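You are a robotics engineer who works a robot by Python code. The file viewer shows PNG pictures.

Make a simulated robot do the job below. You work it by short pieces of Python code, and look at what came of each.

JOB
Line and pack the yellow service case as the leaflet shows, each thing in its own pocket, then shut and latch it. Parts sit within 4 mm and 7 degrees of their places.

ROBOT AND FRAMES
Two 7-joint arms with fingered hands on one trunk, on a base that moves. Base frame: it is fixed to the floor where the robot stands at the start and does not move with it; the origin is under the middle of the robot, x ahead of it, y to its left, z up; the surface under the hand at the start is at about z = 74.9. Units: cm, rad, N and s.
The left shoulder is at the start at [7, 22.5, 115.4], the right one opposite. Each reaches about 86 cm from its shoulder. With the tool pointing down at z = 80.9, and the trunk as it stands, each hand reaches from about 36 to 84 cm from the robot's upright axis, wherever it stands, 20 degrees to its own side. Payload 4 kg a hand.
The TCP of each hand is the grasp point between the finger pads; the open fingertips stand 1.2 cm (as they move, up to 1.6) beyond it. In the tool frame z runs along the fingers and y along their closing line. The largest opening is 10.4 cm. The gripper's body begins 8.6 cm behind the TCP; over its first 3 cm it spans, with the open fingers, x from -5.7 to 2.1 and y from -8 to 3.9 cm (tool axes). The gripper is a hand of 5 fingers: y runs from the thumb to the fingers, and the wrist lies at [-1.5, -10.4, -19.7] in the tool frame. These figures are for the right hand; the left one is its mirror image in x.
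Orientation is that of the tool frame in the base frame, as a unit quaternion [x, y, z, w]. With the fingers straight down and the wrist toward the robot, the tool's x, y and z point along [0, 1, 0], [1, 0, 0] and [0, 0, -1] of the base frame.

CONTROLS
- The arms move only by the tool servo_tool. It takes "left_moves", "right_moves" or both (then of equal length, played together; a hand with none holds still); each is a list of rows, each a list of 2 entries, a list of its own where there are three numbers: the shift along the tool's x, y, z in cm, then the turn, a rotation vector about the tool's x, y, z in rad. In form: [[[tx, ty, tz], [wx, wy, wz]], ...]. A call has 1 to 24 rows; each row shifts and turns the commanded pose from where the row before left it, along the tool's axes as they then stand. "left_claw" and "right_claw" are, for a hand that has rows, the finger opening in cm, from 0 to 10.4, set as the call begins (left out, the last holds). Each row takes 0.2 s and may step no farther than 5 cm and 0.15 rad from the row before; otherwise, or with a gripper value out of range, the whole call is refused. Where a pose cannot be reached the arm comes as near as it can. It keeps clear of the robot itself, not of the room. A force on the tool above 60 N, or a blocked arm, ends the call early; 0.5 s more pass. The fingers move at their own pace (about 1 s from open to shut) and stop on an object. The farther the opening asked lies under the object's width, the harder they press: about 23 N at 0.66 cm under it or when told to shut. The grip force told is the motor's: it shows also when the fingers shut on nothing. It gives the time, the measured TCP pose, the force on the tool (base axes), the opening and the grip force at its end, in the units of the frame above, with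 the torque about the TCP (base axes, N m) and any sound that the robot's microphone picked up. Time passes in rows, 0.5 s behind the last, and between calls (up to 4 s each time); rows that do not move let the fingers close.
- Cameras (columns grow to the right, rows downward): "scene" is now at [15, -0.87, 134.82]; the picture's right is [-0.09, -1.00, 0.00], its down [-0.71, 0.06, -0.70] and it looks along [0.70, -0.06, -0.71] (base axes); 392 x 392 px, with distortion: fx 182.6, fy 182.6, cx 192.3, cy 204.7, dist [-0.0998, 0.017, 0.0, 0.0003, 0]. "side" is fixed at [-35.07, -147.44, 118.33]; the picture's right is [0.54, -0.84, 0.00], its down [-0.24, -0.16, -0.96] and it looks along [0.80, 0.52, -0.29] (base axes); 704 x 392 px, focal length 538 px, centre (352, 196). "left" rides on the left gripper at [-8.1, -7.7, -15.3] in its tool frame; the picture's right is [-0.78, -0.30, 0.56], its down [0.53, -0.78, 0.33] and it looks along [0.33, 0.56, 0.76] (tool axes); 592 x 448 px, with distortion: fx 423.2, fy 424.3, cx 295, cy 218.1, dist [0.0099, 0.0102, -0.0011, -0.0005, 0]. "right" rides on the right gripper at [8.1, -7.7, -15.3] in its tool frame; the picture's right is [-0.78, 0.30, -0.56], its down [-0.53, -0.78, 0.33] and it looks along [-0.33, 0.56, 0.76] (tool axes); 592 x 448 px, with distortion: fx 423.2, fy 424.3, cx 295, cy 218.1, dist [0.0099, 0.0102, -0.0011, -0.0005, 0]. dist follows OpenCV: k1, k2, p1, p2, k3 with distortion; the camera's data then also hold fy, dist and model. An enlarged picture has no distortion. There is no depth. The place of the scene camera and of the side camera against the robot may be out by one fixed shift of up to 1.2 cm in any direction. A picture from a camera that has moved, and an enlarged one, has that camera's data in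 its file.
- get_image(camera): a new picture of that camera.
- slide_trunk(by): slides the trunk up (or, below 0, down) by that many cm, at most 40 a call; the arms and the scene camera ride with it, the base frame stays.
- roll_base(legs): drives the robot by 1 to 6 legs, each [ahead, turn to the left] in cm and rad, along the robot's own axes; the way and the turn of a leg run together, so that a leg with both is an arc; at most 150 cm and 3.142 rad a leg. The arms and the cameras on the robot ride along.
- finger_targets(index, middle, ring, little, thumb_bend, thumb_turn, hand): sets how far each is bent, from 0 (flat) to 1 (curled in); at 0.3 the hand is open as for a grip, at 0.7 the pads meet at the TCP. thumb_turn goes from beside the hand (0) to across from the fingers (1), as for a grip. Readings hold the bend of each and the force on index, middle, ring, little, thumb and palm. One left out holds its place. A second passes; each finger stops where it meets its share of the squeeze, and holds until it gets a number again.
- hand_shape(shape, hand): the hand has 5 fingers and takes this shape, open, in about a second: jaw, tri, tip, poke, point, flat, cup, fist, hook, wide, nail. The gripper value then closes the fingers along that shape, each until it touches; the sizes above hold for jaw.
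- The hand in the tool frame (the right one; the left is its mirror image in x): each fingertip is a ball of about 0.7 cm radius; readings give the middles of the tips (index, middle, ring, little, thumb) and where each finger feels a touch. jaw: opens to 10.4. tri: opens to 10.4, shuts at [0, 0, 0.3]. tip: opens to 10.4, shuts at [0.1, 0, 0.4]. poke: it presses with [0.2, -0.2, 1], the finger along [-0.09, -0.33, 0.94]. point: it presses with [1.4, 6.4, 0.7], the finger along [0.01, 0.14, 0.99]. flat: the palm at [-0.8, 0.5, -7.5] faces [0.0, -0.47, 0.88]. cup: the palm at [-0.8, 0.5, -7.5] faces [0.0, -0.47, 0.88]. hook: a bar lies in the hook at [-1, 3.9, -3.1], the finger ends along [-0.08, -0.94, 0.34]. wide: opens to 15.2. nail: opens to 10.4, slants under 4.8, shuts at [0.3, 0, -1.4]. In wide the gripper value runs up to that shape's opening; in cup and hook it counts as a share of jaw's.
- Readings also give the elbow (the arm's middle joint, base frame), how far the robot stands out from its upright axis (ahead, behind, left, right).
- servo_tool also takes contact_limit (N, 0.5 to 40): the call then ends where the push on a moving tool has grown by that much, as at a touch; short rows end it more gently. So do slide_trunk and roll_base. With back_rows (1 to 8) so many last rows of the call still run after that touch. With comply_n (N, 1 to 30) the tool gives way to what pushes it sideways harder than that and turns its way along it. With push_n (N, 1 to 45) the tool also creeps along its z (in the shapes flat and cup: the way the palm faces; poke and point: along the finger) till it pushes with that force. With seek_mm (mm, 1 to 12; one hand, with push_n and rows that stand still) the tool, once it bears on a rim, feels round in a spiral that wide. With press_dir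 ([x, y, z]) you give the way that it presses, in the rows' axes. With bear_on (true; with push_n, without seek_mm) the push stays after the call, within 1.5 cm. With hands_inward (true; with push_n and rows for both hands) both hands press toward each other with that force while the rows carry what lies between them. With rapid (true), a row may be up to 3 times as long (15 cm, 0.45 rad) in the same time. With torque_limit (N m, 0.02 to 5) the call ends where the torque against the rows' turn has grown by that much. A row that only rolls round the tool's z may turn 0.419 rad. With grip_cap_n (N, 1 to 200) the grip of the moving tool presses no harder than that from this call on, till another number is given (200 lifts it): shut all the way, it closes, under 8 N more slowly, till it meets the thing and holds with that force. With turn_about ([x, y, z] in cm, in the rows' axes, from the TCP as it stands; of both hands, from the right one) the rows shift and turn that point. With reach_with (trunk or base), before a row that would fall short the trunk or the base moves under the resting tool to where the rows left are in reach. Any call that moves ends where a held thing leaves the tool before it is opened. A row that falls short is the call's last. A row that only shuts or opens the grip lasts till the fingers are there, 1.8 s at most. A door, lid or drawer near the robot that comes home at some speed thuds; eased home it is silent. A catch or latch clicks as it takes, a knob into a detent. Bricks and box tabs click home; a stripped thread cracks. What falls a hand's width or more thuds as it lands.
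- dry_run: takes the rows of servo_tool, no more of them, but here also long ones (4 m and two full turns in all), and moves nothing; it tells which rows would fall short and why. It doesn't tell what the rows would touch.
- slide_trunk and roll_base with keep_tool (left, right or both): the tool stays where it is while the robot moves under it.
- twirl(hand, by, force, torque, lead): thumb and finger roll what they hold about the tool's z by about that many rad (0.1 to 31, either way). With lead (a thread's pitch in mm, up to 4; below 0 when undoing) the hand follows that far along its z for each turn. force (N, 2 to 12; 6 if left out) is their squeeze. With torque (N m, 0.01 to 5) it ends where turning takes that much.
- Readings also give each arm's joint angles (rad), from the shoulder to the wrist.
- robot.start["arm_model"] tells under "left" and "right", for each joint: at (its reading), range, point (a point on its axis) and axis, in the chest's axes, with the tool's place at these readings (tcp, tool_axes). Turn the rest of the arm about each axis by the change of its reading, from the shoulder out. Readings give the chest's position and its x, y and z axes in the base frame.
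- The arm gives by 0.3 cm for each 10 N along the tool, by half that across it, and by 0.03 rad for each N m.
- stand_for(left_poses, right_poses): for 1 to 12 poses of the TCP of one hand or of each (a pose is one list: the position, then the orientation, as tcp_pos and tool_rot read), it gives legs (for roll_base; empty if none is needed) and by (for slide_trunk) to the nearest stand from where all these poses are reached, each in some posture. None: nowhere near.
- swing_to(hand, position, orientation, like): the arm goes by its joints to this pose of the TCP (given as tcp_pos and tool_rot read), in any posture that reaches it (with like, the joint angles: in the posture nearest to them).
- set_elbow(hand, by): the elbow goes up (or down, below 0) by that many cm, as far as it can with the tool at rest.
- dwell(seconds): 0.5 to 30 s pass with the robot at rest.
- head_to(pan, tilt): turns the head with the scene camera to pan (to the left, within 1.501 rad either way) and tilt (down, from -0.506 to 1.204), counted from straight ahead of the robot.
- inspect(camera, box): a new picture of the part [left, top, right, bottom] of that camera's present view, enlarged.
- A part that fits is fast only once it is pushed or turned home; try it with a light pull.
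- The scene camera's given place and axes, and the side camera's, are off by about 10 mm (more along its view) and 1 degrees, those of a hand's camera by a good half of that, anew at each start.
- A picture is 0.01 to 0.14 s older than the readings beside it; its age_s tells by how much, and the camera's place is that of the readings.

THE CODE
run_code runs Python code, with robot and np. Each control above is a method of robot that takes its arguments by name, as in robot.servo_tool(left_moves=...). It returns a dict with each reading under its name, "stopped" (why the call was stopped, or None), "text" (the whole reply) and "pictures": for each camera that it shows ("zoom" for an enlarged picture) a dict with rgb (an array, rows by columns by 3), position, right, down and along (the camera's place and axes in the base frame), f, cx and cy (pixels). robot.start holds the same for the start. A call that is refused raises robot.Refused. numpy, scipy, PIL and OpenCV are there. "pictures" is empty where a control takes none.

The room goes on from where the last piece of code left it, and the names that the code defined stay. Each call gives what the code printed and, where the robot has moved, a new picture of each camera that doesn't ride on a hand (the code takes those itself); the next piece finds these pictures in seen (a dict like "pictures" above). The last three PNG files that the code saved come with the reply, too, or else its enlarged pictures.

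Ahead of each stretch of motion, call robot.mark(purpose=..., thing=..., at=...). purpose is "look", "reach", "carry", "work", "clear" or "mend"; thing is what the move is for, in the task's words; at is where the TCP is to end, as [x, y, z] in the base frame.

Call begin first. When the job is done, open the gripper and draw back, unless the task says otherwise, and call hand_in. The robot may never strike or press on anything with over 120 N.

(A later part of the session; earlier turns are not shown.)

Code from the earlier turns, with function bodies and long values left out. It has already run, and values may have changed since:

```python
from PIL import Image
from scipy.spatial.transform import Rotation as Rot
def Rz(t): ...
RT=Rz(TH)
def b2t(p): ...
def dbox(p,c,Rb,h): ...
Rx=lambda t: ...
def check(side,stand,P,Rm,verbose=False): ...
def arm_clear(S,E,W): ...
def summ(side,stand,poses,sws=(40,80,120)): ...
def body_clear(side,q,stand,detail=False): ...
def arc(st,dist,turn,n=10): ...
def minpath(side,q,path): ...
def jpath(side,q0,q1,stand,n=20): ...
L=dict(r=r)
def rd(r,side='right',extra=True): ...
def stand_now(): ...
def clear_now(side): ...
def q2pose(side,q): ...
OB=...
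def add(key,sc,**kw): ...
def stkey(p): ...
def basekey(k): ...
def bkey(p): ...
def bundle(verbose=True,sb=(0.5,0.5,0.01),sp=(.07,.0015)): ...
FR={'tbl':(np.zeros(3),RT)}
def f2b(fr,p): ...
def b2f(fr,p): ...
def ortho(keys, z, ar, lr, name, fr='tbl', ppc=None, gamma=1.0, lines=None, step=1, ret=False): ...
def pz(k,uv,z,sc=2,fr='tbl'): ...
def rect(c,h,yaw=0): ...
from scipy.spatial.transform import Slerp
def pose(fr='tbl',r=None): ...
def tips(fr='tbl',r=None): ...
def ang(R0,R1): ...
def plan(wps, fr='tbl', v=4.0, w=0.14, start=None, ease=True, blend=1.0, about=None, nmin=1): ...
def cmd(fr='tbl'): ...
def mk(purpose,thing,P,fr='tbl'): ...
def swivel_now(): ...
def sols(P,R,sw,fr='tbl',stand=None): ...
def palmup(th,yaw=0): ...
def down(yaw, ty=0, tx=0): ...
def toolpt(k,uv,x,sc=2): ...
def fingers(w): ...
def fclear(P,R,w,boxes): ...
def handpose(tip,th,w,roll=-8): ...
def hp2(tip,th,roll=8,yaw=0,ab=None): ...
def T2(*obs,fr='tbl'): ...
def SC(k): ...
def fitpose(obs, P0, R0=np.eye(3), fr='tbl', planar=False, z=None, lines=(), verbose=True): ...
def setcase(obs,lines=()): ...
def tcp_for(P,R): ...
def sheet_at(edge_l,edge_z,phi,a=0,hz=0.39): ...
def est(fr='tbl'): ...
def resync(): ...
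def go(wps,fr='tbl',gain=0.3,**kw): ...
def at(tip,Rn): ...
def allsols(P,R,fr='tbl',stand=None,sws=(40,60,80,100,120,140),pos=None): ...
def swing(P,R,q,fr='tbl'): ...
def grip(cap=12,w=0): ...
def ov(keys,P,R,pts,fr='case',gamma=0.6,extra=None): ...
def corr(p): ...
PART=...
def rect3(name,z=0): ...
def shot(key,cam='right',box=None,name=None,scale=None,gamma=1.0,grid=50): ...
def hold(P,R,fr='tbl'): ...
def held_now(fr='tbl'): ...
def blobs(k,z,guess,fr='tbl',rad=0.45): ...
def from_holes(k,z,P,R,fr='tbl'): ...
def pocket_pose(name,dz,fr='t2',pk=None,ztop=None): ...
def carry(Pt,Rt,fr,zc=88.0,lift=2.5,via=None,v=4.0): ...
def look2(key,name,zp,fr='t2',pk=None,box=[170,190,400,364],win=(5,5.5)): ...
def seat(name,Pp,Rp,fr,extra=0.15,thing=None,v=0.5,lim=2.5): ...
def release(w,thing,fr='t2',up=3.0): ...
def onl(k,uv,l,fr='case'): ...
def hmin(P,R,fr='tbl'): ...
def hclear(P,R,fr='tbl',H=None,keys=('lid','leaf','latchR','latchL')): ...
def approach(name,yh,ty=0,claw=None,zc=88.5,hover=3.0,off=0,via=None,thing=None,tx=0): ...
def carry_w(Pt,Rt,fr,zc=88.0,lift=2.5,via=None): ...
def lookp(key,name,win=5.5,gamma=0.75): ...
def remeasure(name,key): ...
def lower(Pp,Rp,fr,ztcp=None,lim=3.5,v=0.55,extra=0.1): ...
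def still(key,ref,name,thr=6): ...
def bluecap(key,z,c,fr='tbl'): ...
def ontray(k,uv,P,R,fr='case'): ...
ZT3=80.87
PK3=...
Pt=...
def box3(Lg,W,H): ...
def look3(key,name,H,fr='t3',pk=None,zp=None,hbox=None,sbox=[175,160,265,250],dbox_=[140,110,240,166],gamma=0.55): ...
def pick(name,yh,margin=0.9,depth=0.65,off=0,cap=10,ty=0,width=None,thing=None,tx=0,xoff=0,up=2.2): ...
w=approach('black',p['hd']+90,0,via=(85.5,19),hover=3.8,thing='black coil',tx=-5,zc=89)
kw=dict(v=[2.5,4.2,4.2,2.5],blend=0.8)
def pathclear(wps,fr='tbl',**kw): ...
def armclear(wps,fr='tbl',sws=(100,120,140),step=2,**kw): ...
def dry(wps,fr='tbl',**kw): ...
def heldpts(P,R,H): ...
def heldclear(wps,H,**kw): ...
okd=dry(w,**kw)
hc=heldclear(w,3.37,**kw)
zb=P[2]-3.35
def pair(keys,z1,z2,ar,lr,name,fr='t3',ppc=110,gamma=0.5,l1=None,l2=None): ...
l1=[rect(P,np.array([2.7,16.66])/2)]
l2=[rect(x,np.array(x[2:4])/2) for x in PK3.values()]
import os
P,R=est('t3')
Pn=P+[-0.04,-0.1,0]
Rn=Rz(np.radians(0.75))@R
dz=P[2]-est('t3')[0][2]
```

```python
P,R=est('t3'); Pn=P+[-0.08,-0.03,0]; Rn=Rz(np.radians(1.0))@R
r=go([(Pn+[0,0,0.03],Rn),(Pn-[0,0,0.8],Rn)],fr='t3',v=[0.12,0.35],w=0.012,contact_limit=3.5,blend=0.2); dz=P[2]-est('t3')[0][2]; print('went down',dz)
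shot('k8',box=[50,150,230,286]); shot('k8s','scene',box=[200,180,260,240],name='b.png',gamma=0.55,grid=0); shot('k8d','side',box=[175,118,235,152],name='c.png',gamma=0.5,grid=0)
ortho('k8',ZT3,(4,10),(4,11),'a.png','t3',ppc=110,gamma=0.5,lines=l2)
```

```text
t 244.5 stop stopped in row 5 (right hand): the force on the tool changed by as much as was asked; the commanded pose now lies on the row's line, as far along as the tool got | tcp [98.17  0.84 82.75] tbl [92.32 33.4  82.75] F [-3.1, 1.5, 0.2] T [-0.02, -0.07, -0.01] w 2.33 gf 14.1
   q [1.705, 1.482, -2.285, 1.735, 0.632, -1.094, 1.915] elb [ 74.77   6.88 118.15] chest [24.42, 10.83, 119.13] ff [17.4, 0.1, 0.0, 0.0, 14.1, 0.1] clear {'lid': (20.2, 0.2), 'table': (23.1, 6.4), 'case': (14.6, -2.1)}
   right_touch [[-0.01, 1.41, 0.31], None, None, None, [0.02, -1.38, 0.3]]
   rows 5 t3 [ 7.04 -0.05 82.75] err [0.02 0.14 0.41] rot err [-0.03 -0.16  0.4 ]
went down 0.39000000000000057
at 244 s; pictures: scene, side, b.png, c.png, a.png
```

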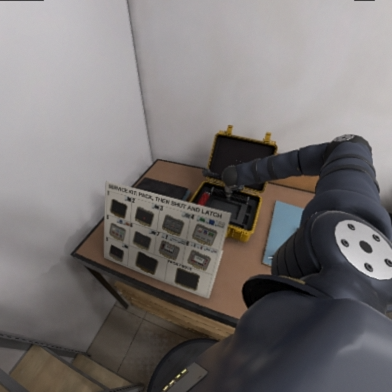

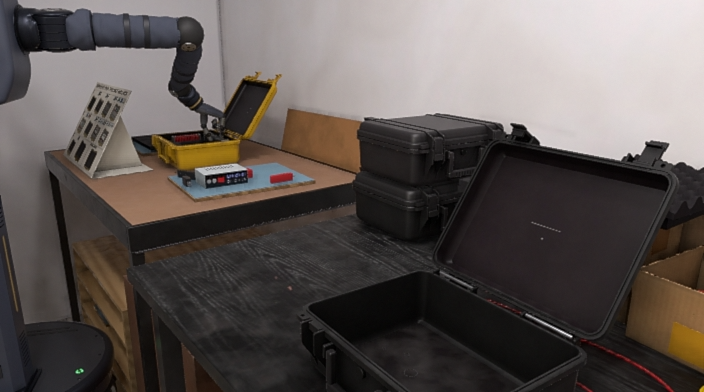

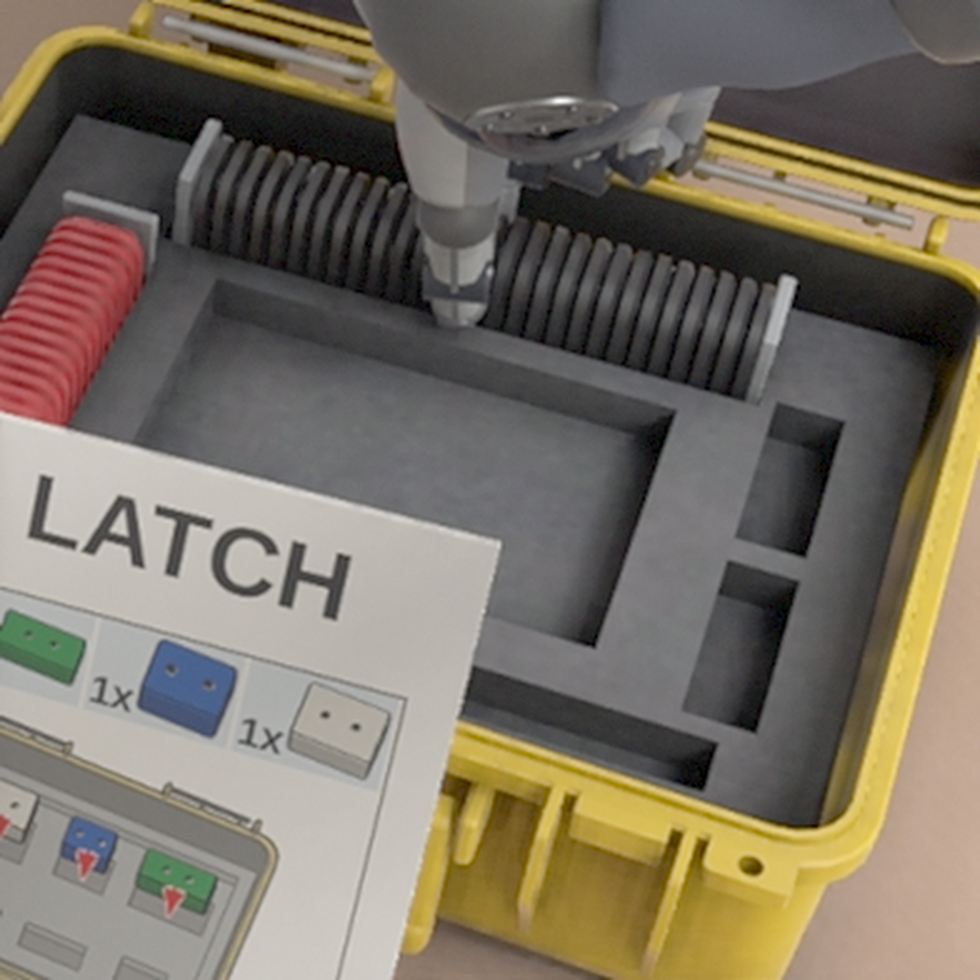

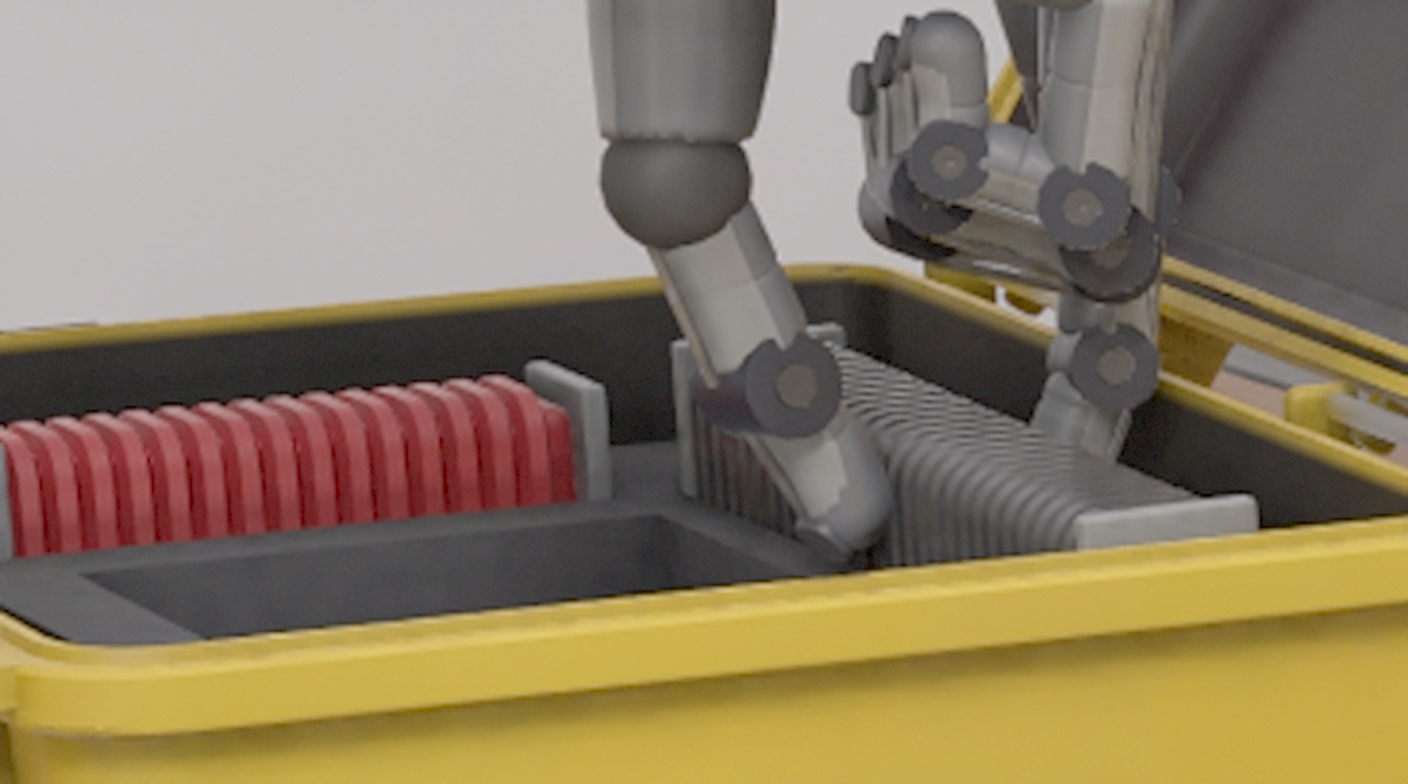

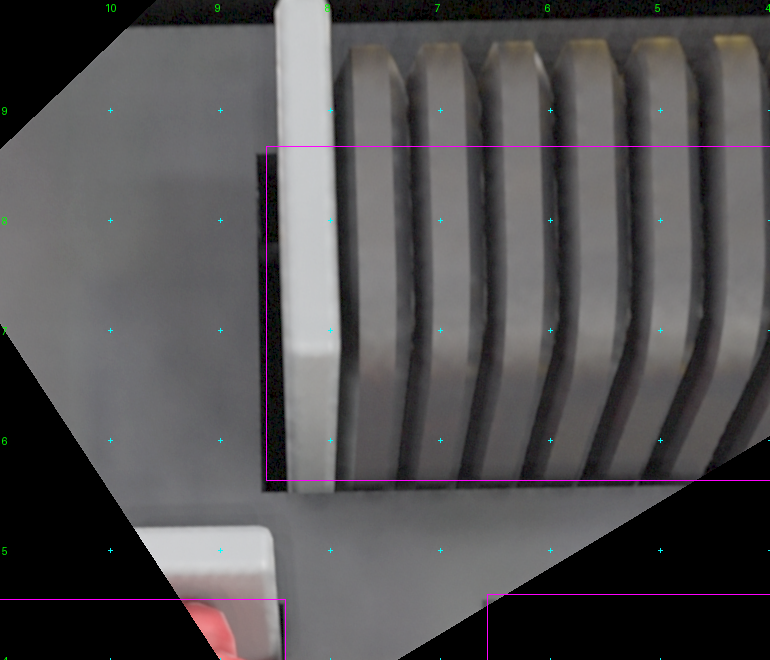

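```python
P,R=est('t3'); mk('clear','black coil',P+[-0.6,0,4],'t3')
go([(P+[-0.03,0,0.3],R)],fr='t3',v=0.4,quiet=True)
P,R=est('t3'); go([(P+[-0.1,0,1.2],R),(P+[-0.7,0,3.8],R)],fr='t3',claw=2.9,pre=1,v=[0.8,1.5],quiet=True)
shot('k9',name='a.png',gamma=0.6); shot('k9s','scene',box=[200,180,260,240],name='b.png',gamma=0.55,grid=0); shot('k9d','side',box=[175,118,235,152],name='c.png',gamma=0.5,grid=0)
PART['psu']={'c':(78.15,-2.88),'hd':-4.7,'L':12.85,'W':8.85,'top':80.0}
for dz in (0,7,14):
    s=list(stand_now()); s[3]+=dz; print('trunk',dz); allsols(np.array([78.15,-2.88,79.6]),down(85.3),stand=tuple(s),pos=False,sws=range(40,181,10))
    allsols(np.array([0,0,83.4]),down(0),'t3',stand=tuple(s),pos=False,sws=(0,20,40,60,100))
```

```text
t 244.9 stop None | tcp [98.16  0.46 82.94] tbl [92.43 33.04 82.94] F [0.6, 0.6, -0.9] T [0.02, -0.02, -0.03] w 2.32 gf 13.3
   right_touch [[0.09, 1.39, 0.32], None, None, None, [0.09, -1.45, 0.22]]
   rows 1 t3 [ 7.18 -0.4  82.94] err [ 0.17 -0.35 -0.11] rot err [-0.03  0.16 -0.16]
t 247.0 stop None | tcp [97.55  0.95 86.67] tbl [91.7  33.3  86.67] F [-0.2, -0.6, -0.2] T [-0.01, -0.01, 0.0] w 2.82 gf 0.0
   rows 6 t3 [ 6.43 -0.19 86.67] err [ 0.07 -0.04 -0.15] rot err [-0.02  0.11 -0.11]
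trunk 0
[78.15 -2.88 79.6 ] d=50.3
     40 14.4 [-0.62  0.38  1.53  1.46  1.31 -1.81 -1.55]
     50 16.7 [-0.74  0.39  1.44  1.46  1.44 -1.69 -1.53]
     60 19.3 [-0.86  0.41  1.36  1.46  1.57 -1.57 -1.52]
     70 20.9 [-0.98  0.44  1.27  1.46  1.69 -1.45 -1.53]
     80 20.9 [-1.1   0.48  1.19  1.46  1.82 -1.33 -1.55]
     110 20.9 [ 1.69  2.5  -2.16  1.46  2.28 -1.02 -1.73]
     120 20.9 [ 1.57  2.44 -2.22  1.46  2.46 -0.93 -1.83]
     130 20.9 [ 1.45  2.37 -2.28  1.46  2.67 -0.87 -1.96]
     170 20.9 [ 0.9   2.05 -2.36  1.46 -2.68 -0.86 -2.59]
[ 0.   0.  83.4] d=39.7
     0 -1.5 [ 0.18  0.14  0.65  1.93 -0.33 -1.59  0.46]
     20 1.5 [ 0.03  0.38  0.48  1.93 -0.12 -1.66  0.75]
     40 3.3 [-0.09  0.63  0.32  1.93  0.09 -1.66  1.04]
     60 5.0 [-0.19  0.9   0.18  1.93  0.3  -1.61  1.33]
     100 7.1 [-0.04  1.45 -0.4   1.93  0.63 -1.34  1.86]
trunk 7
[78.15 -2.88 79.6 ] d=53.4
     40 20.1 [-0.55  0.37  1.46  1.3   1.23 -1.7  -1.71]
     50 20.9 [-0.66  0.38  1.35  1.3   1.37 -1.59 -1.68]
     60 20.9 [-0.77  0.41  1.25  1.3   1.5  -1.49 -1.67]
     70 20.9 [-0.87  0.45  1.16  1.3   1.64 -1.38 -1.67]
     80 20.9 [-0.97  0.49  1.06  1.3   1.78 -1.27 -1.68]
     90 20.9 [-1.07  0.55  0.97  1.3   1.93 -1.17 -1.71]
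     100 20.9 [ 1.97  2.53 -2.26  1.3   2.09 -1.07 -1.77]
     110 20.9 [ 1.87  2.47 -2.35  1.3   2.26 -0.98 -1.84]
     120 20.9 [ 1.78  2.39 -2.43  1.3   2.46 -0.9  -1.93]
     130 20.9 [ 1.69  2.31 -2.5   1.3   2.67 -0.84 -2.05]
[ 0.   0.  83.4] d=43.0
     0 -2.4 [ 0.11  0.09  0.66  1.8  -0.33 -1.38  0.53]
     20 0.4 [-0.03  0.31  0.46  1.8  -0.17 -1.45  0.8 ]
     40 2.7 [-0.13  0.56  0.27  1.8   0.01 -1.47  1.09]
     60 4.8 [-0.19  0.82  0.08  1.8   0.19 -1.45  1.37]
     100 7.1 [ 0.13  1.33 -0.67  1.8   0.49 -1.25  1.9 ]
trunk 14
[78.15 -2.88 79.6 ] d=57.3
     40 20.9 [-0.49  0.39  1.39  1.06  1.18 -1.57 -1.88]
     50 20.9 [-0.58  0.41  1.28  1.06  1.33 -1.49 -1.85]
     60 20.9 [-0.66  0.44  1.16  1.06  1.47 -1.4  -1.84]
     70 20.9 [-0.75  0.48  1.05  1.06  1.62 -1.31 -1.84]
     80 20.9 [-0.83  0.52  0.93  1.06  1.77 -1.22 -1.85]
     90 20.9 [-0.91  0.58  0.82  1.06  1.93 -1.13 -1.88]
     100 20.9 [-0.98  0.64  0.71  1.06  2.1  -1.05 -1.92]
     100 20.9 [ 2.16  2.5  -2.43  1.06  2.1  -1.05 -1.92]
     110 20.9 [-1.05  0.71  0.6   1.06  2.29 -0.97 -1.98]
     120 20.9 [-1.11  0.78  0.49  1.06  2.48 -0.91 -2.06]
[ 0.   0.  83.4] d=47.1
     0 -2.4 [ 0.08  0.06  0.66  1.62 -0.35 -1.17  0.61]
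     20 0.3 [-0.05  0.27  0.43  1.62 -0.21 -1.25  0.87]
     40 2.6 [-0.13  0.5   0.21  1.62 -0.06 -1.28  1.14]
     60 4.7 [-0.16  0.75 -0.02  1.62  0.1  -1.28  1.41]
     100 7.1 [ 0.19  1.2  -0.83  1.62  0.38 -1.15  1.95]
at 247 s; pictures: scene, side, a.png, b.png, c.png
```

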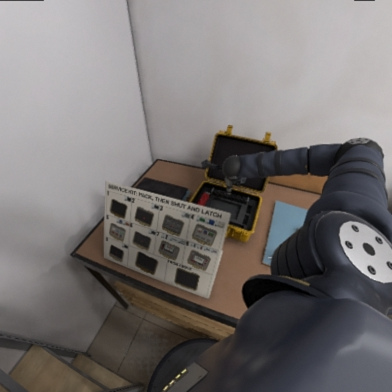

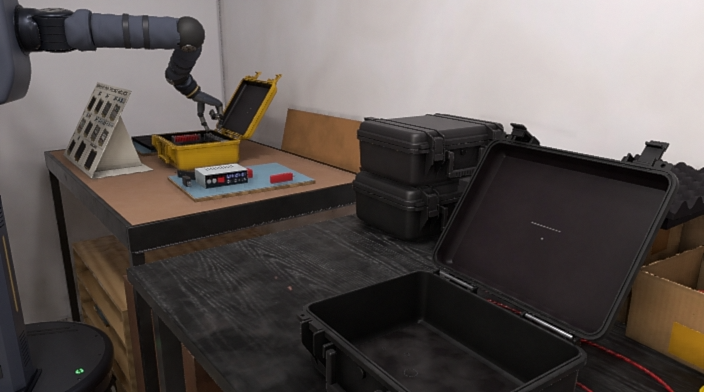

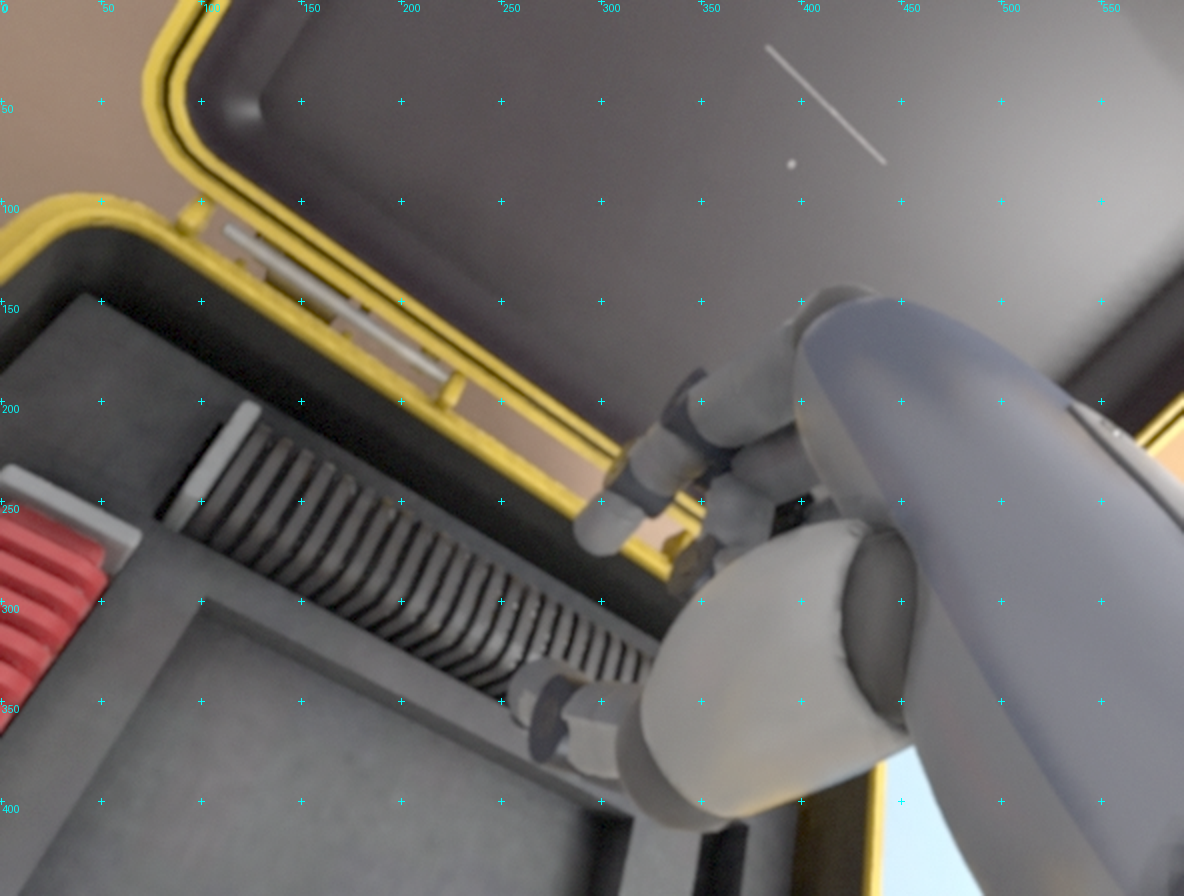

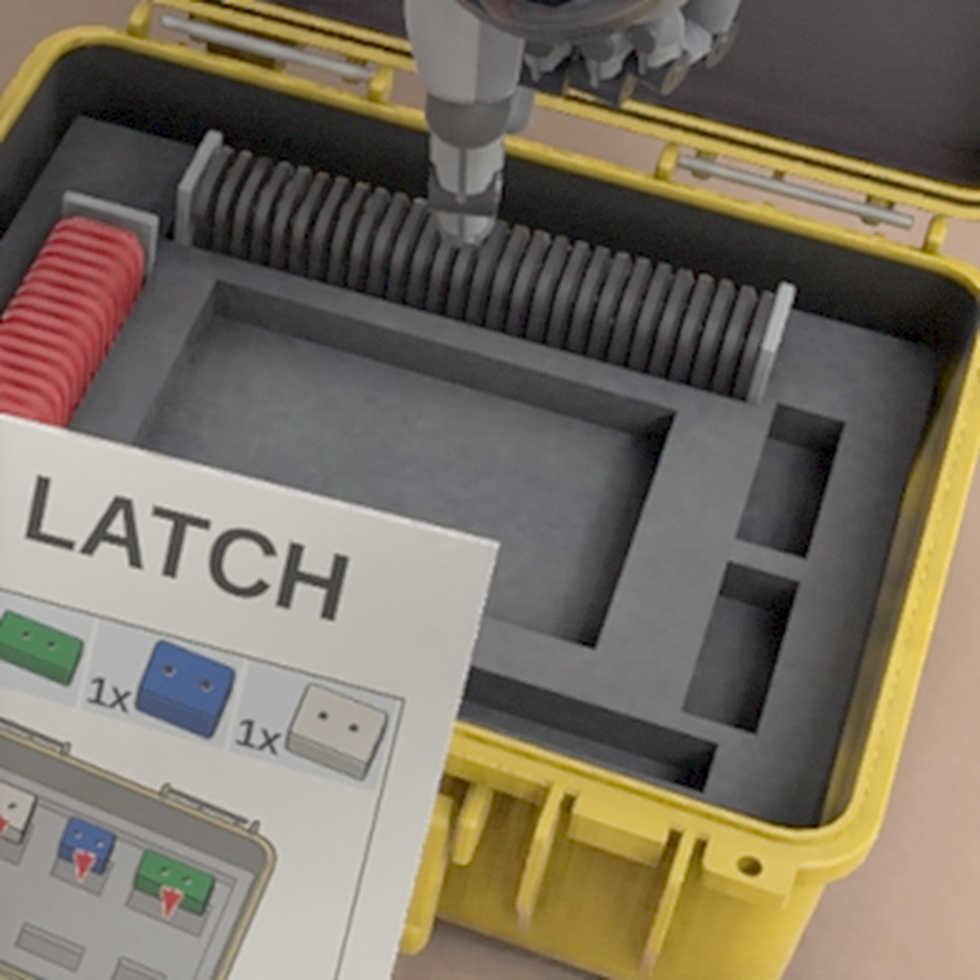

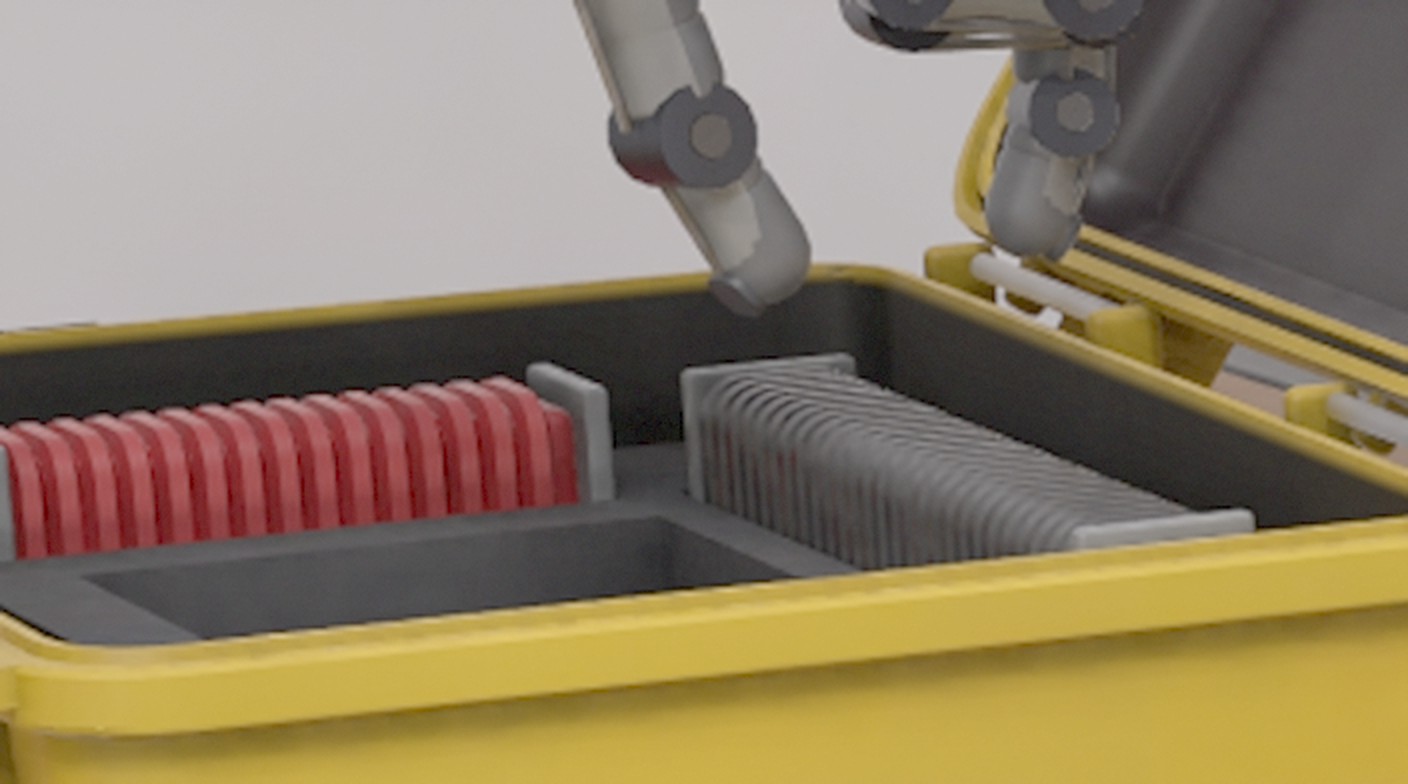

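```python
p=PART['psu']; P,R=est(); Rg=down(85.3); sl=Slerp([0,1],Rot.from_matrix([R,Rg]))
w=[([88.5,27,89],sl(0.15).as_matrix()),([86,12,89],sl(0.6).as_matrix()),([78.8,-1.5,86.5],Rg),([78.15,-2.88,83.8],Rg)]; kw=dict(v=[3,4,4,2.2],blend=0.8); print(pathclear(w,**kw)); armclear(w,sws=(60,100,120),step=3,**kw)
if dry(w,**kw):
    mk('reach','power supply',[78.15,-2.88,79.6]); go(w,claw=6.5,**kw); print(swivel_now())
    r=rd(robot.hand_shape(shape='tri',hand='right'),extra=False); print(r['right_fingertips']); lookp('p1','psu',win=8); shot('p1d','side',box=[180,135,270,186],name='c.png',gamma=0.7,grid=0)
```

```text
(15, {'lid': (2.7, 0), 'leaf': (9.9, 6), 'latchR': (16.1, 5), 'latchL': (17.6, 5)})
   [92.0, 33.0, 87.0] 42 {60: (8.9, 1.2), 100: (11.7, 1.7), 120: (12.2, 2.0)}
   [89.0, 27.0, 89.0] 37 {60: (11.4, 0.9), 100: (11.9, 1.5), 120: (11.9, 1.8)}
   [87.0, 19.0, 89.0] 37 {60: (19.6, 0.2), 100: (19.6, 0.7), 120: (19.6, 1.1)}
   [85.0, 10.0, 89.0] 41 {60: (21.1, -0.5), 100: (23.1, -0.5), 120: (23.1, -0.8)}
   [80.0, 1.0, 87.0] 46 {60: (21.5, -1.2), 120: (23.1, -1.6)}
   [78.0, -3.0, 84.0] 49 {60: (20.8, -1.4), 120: (23.1, -1.8)}
   [78.0, -3.0, 84.0] 49 {60: (20.8, -1.4), 120: (23.1, -1.8)}
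15 every row is in reach

t 250.6 stop None | tcp [ 72.58 -28.82  83.73] tbl [78.03 -3.08 83.73] F [-0.4, 0.1, 0.7] T [0.01, -0.02, 0.0] w 6.58 gf 0.1
   q [1.602, 2.538, -2.054, 1.539, 2.297, -1.054, -1.681] elb [ 50.76 -16.76 117.45] chest [24.45, 10.78, 119.16] ff [0.0, 0.1, 0.0, 0.0, 0.1, 0.0] clear {'table': (25.1, 7.7)}
   rows 15 tbl [78.03 -3.08 83.73] err [-0.12 -0.2  -0.07] rot err [ 0.24 -0.08 -0.14]
(109.33660405022896, 48.770606502964256)
t 251.5 stop None | tcp [ 72.6  -28.8   83.74] tbl [78.04 -3.05 83.74] F [-0.3, -0.1, -0.1] T [-0.01, 0.01, 0.05] w 9.46 gf 0.1
[[0.8, 5.61, 0.26], [-0.9, 5.62, 0.46], [-2.57, -0.64, -5.59], [-3.64, -0.89, -6.17], [0.02, -5.88, 0.23]]
at 254 s; pictures: scene, side, a.png, b.png, c.png
```

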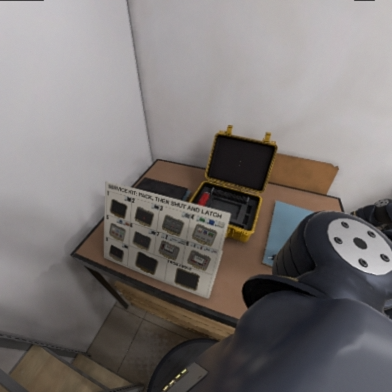

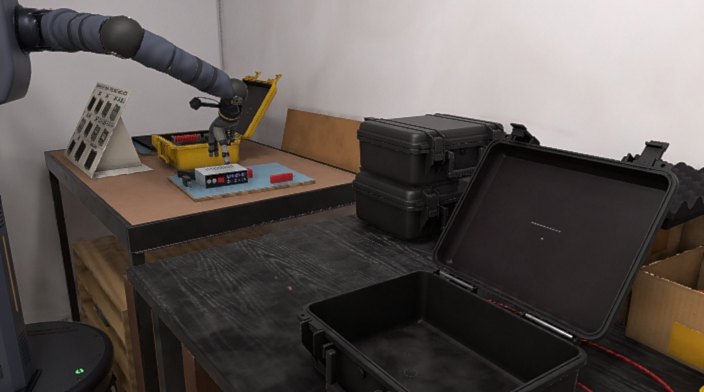

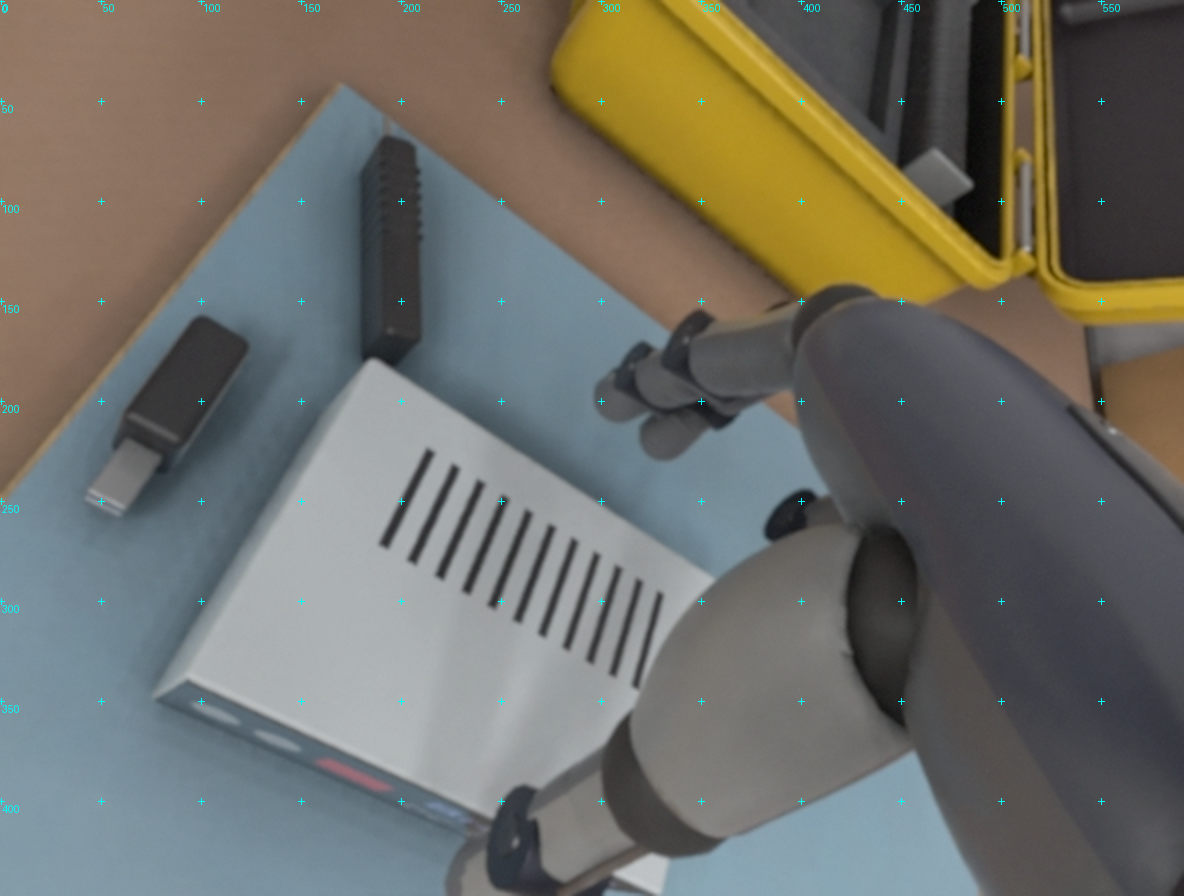

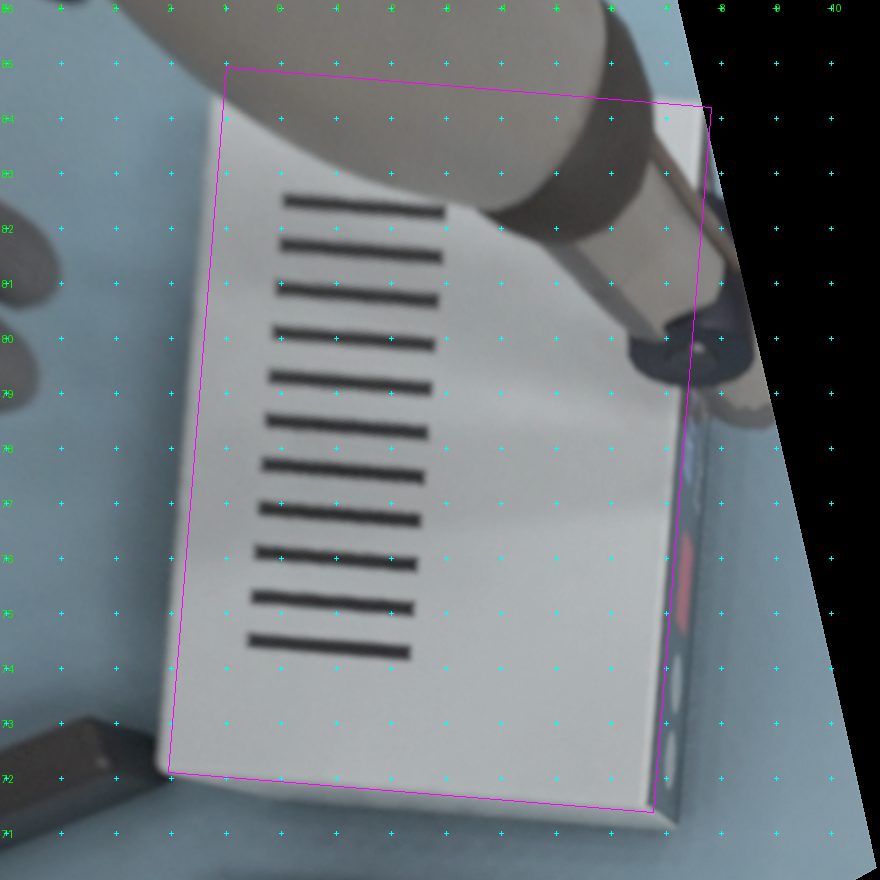

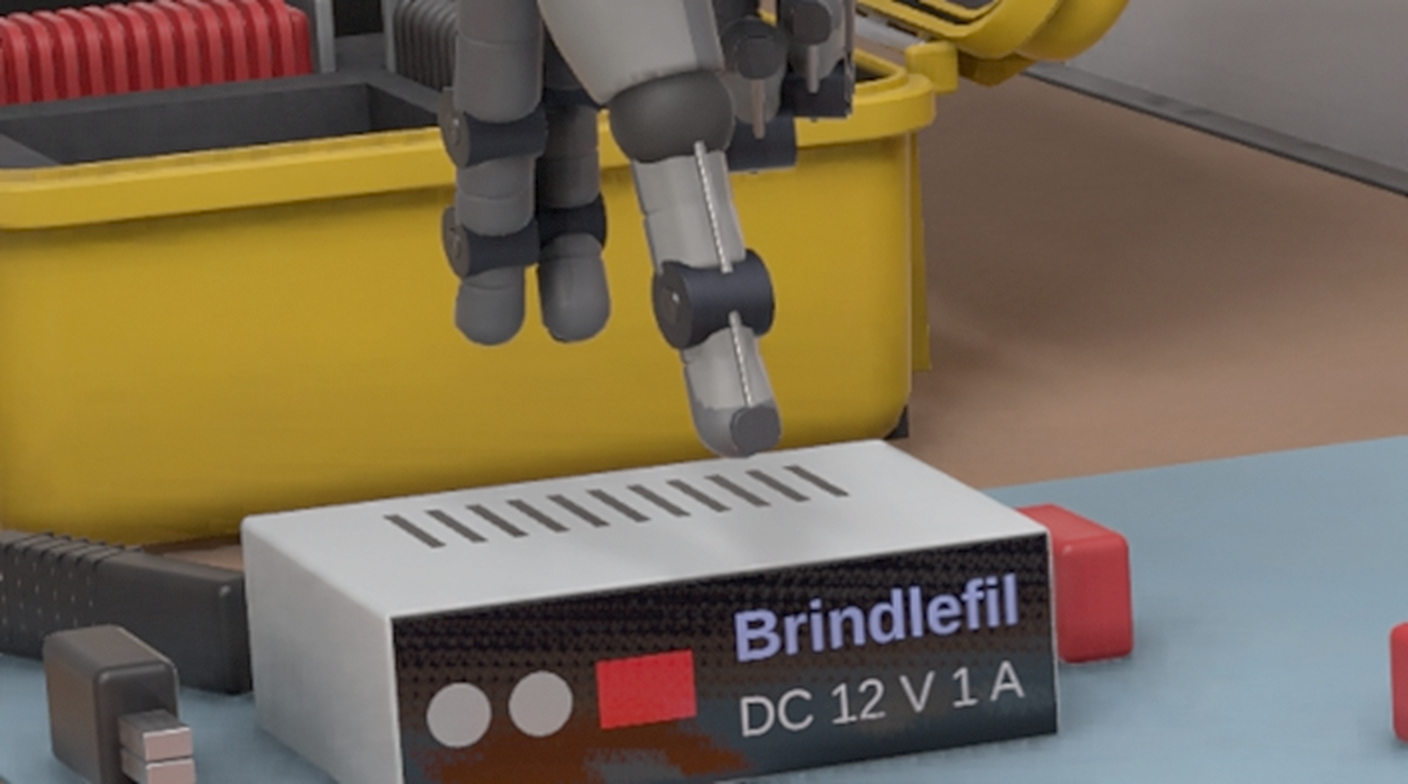

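```python
p=PART['psu']; p['c']=(78.27,-2.68); p['W']=8.9
assert still('p2','p1','psu')
ok=pick('psu',85.3,margin=1.5,depth=0.75,cap=24,thing='power supply',up=1.8)
if ok:
    shot('p3',name='a.png',gamma=0.7); ortho('p3',80,(70,86),(-10,5),'b.png',ppc=55,gamma=0.75,lines=[rect(p['c'],np.array([p['L'],p['W']])/2,p['hd'])]); shot('p3d','side',box=[180,135,270,186],name='c.png',gamma=0.7,grid=0)
    ZP=ZT3-1.34+4.22
    Pp=np.array([0,-0.08,ZP+2.0]); Rp=Rz(np.radians(180.6)); Pt,Rt=tcp_for(Pp,Rp); print(Pt,Rt)
    P,R=est(); Pe=b2t(f2b('t3',Pt)); Re=RT.T@FR['t3'][1]@Rt; sl=Slerp([0,1],Rot.from_matrix([R,Re]))
    w=[(P+[0,0,3.5],R),([81,2,89],sl(0.15).as_matrix()),([85.5,18,89.5],sl(0.7).as_matrix()),([Pe[0],Pe[1]-1,89],Re),(Pe,Re)]
    kw=dict(v=[1.2,2.5,3,2.8,1.5],w=0.11,blend=0.9); print(pathclear(w,**kw)); armclear(w,sws=(20,40,60,100,120),step=3,**kw); dry(w,**kw); heldclear(w,4.22,**kw)
```

```text
still? 0.999
t 257.9 stop None | tcp [ 72.9  -28.48  79.54] tbl [78.22 -2.65 79.54] F [-0.4, -0.8, 0.2] T [-0.02, 0.02, 0.02] w 9.73 gf 0.1
   rows 6 tbl [78.22 -2.65 79.54] err [-0.05  0.03 -0.04] rot err [ 0.23  0.03 -0.14]
t 259.0 stop None | tcp [ 72.89 -28.47  79.57] tbl [78.21 -2.64 79.57] F [-1.6, -1.2, 0.8] T [-0.08, -0.01, 0.0] w 9.08 gf 21.0
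   q [1.703, 2.506, -2.157, 1.468, 2.262, -1.019, -1.717] elb [ 51.85 -15.51 114.69] chest [24.46, 10.79, 119.16] ff [0.1, 1.1, 0.0, 0.0, 3.4, 0.1] clear {'table': (21.0, 3.6)}
   right_touch [None, [-0.88, 4.11, 0.43], None, None, [0.08, -4.82, -0.71]]
   tips [[0.85, 4.97, 0.44], [-0.91, 4.7, 0.39], [-2.57, -0.64, -5.59], [-3.64, -0.89, -6.17], [-0.02, -5.69, 0.13]]
[ 0.01 -0.06 85.32] [[-0.01  1.    0.  ]
 [ 1.    0.01  0.  ]
 [ 0.    0.   -1.  ]]
(23, {'lid': (7.0, 1), 'leaf': (9.3, 6), 'latchR': (18.7, 5), 'latchL': (22.3, 5)})
   [78.0, -3.0, 80.0] 50 {40: (14.4, -1.5), 60: (19.3, -1.5), 120: (20.9, -1.8)}
   [78.0, -3.0, 83.0] 49 {40: (15.2, -1.5), 60: (20.3, -1.5), 120: (23.2, -1.8)}
   [80.0, 1.0, 88.0] 46 {40: (16.0, -1.1), 60: (21.7, -1.1), 120: (23.2, -1.5)}
   [82.0, 7.0, 89.0] 41 {20: (11.0, -0.8), 40: (15.1, -0.7), 60: (21.4, -0.7), 100: (23.2, -0.7), 120: (23.2, -1.0)}
   [84.0, 13.0, 89.0] 37 {20: (9.7, -0.4), 40: (14.1, -0.2), 60: (20.8, -0.1), 100: (23.2, 0.2), 120: (23.2, 0.4)}
   [85.0, 19.0, 89.0] 35 {20: (9.1, 0.0), 40: (13.6, 0.3), 60: (17.1, 0.5), 100: (17.1, 1.0), 120: (17.1, 1.3)}
   [85.0, 28.0, 89.0] 35 {20: (6.1, 0.4), 40: (8.5, 0.7), 60: (10.0, 1.0), 100: (10.4, 1.6), 120: (10.4, 1.8)}
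   [85.0, 33.0, 87.0] 38 {20: (1.3, 0.7), 40: (4.1, 1.0), 60: (6.4, 1.3), 100: (8.5, 1.8), 120: (8.5, 2.0)}
   [85.0, 34.0, 85.0] 39 {20: (1.3, 0.7), 40: (3.4, 1.0), 60: (5.5, 1.3), 100: (7.6, 1.8), 120: (7.6, 2.1)}
23 right hand would fall short: row 18, 19, 20, 21 (row 18: joint 2, 5 at its end (1 is at the shoulder); short by 3.1 cm and 0.087 rad; another posture of the arm reaches the last pose; with reach_with the robot looks for a place from which the rows are in reach)

[(21.0, 18.2), (20.9, 18.2), (20.8, 18.2), (20.6, 18.1), (19.8, 17.1), (18.7, 15.3), (17.3, 13.4), (16.0, 11.3), (14.6, 8.9), (13.3, 6.5), (11.9, 4.3), (10.7, 2.5), (9.4, 2.0), (8.2, 2.1), (7.1, 2.2), (5.8, 2.2), (4.9, 2.1), (5.0, 2.0), (5.6, 1.9), (6.3, 1.8), (6.7, 1.3), (6.8, 0.2), (7.0, -1.3), (7.2, -2.0)]
at 259 s; pictures: scene, side, a.png, b.png, c.png
```

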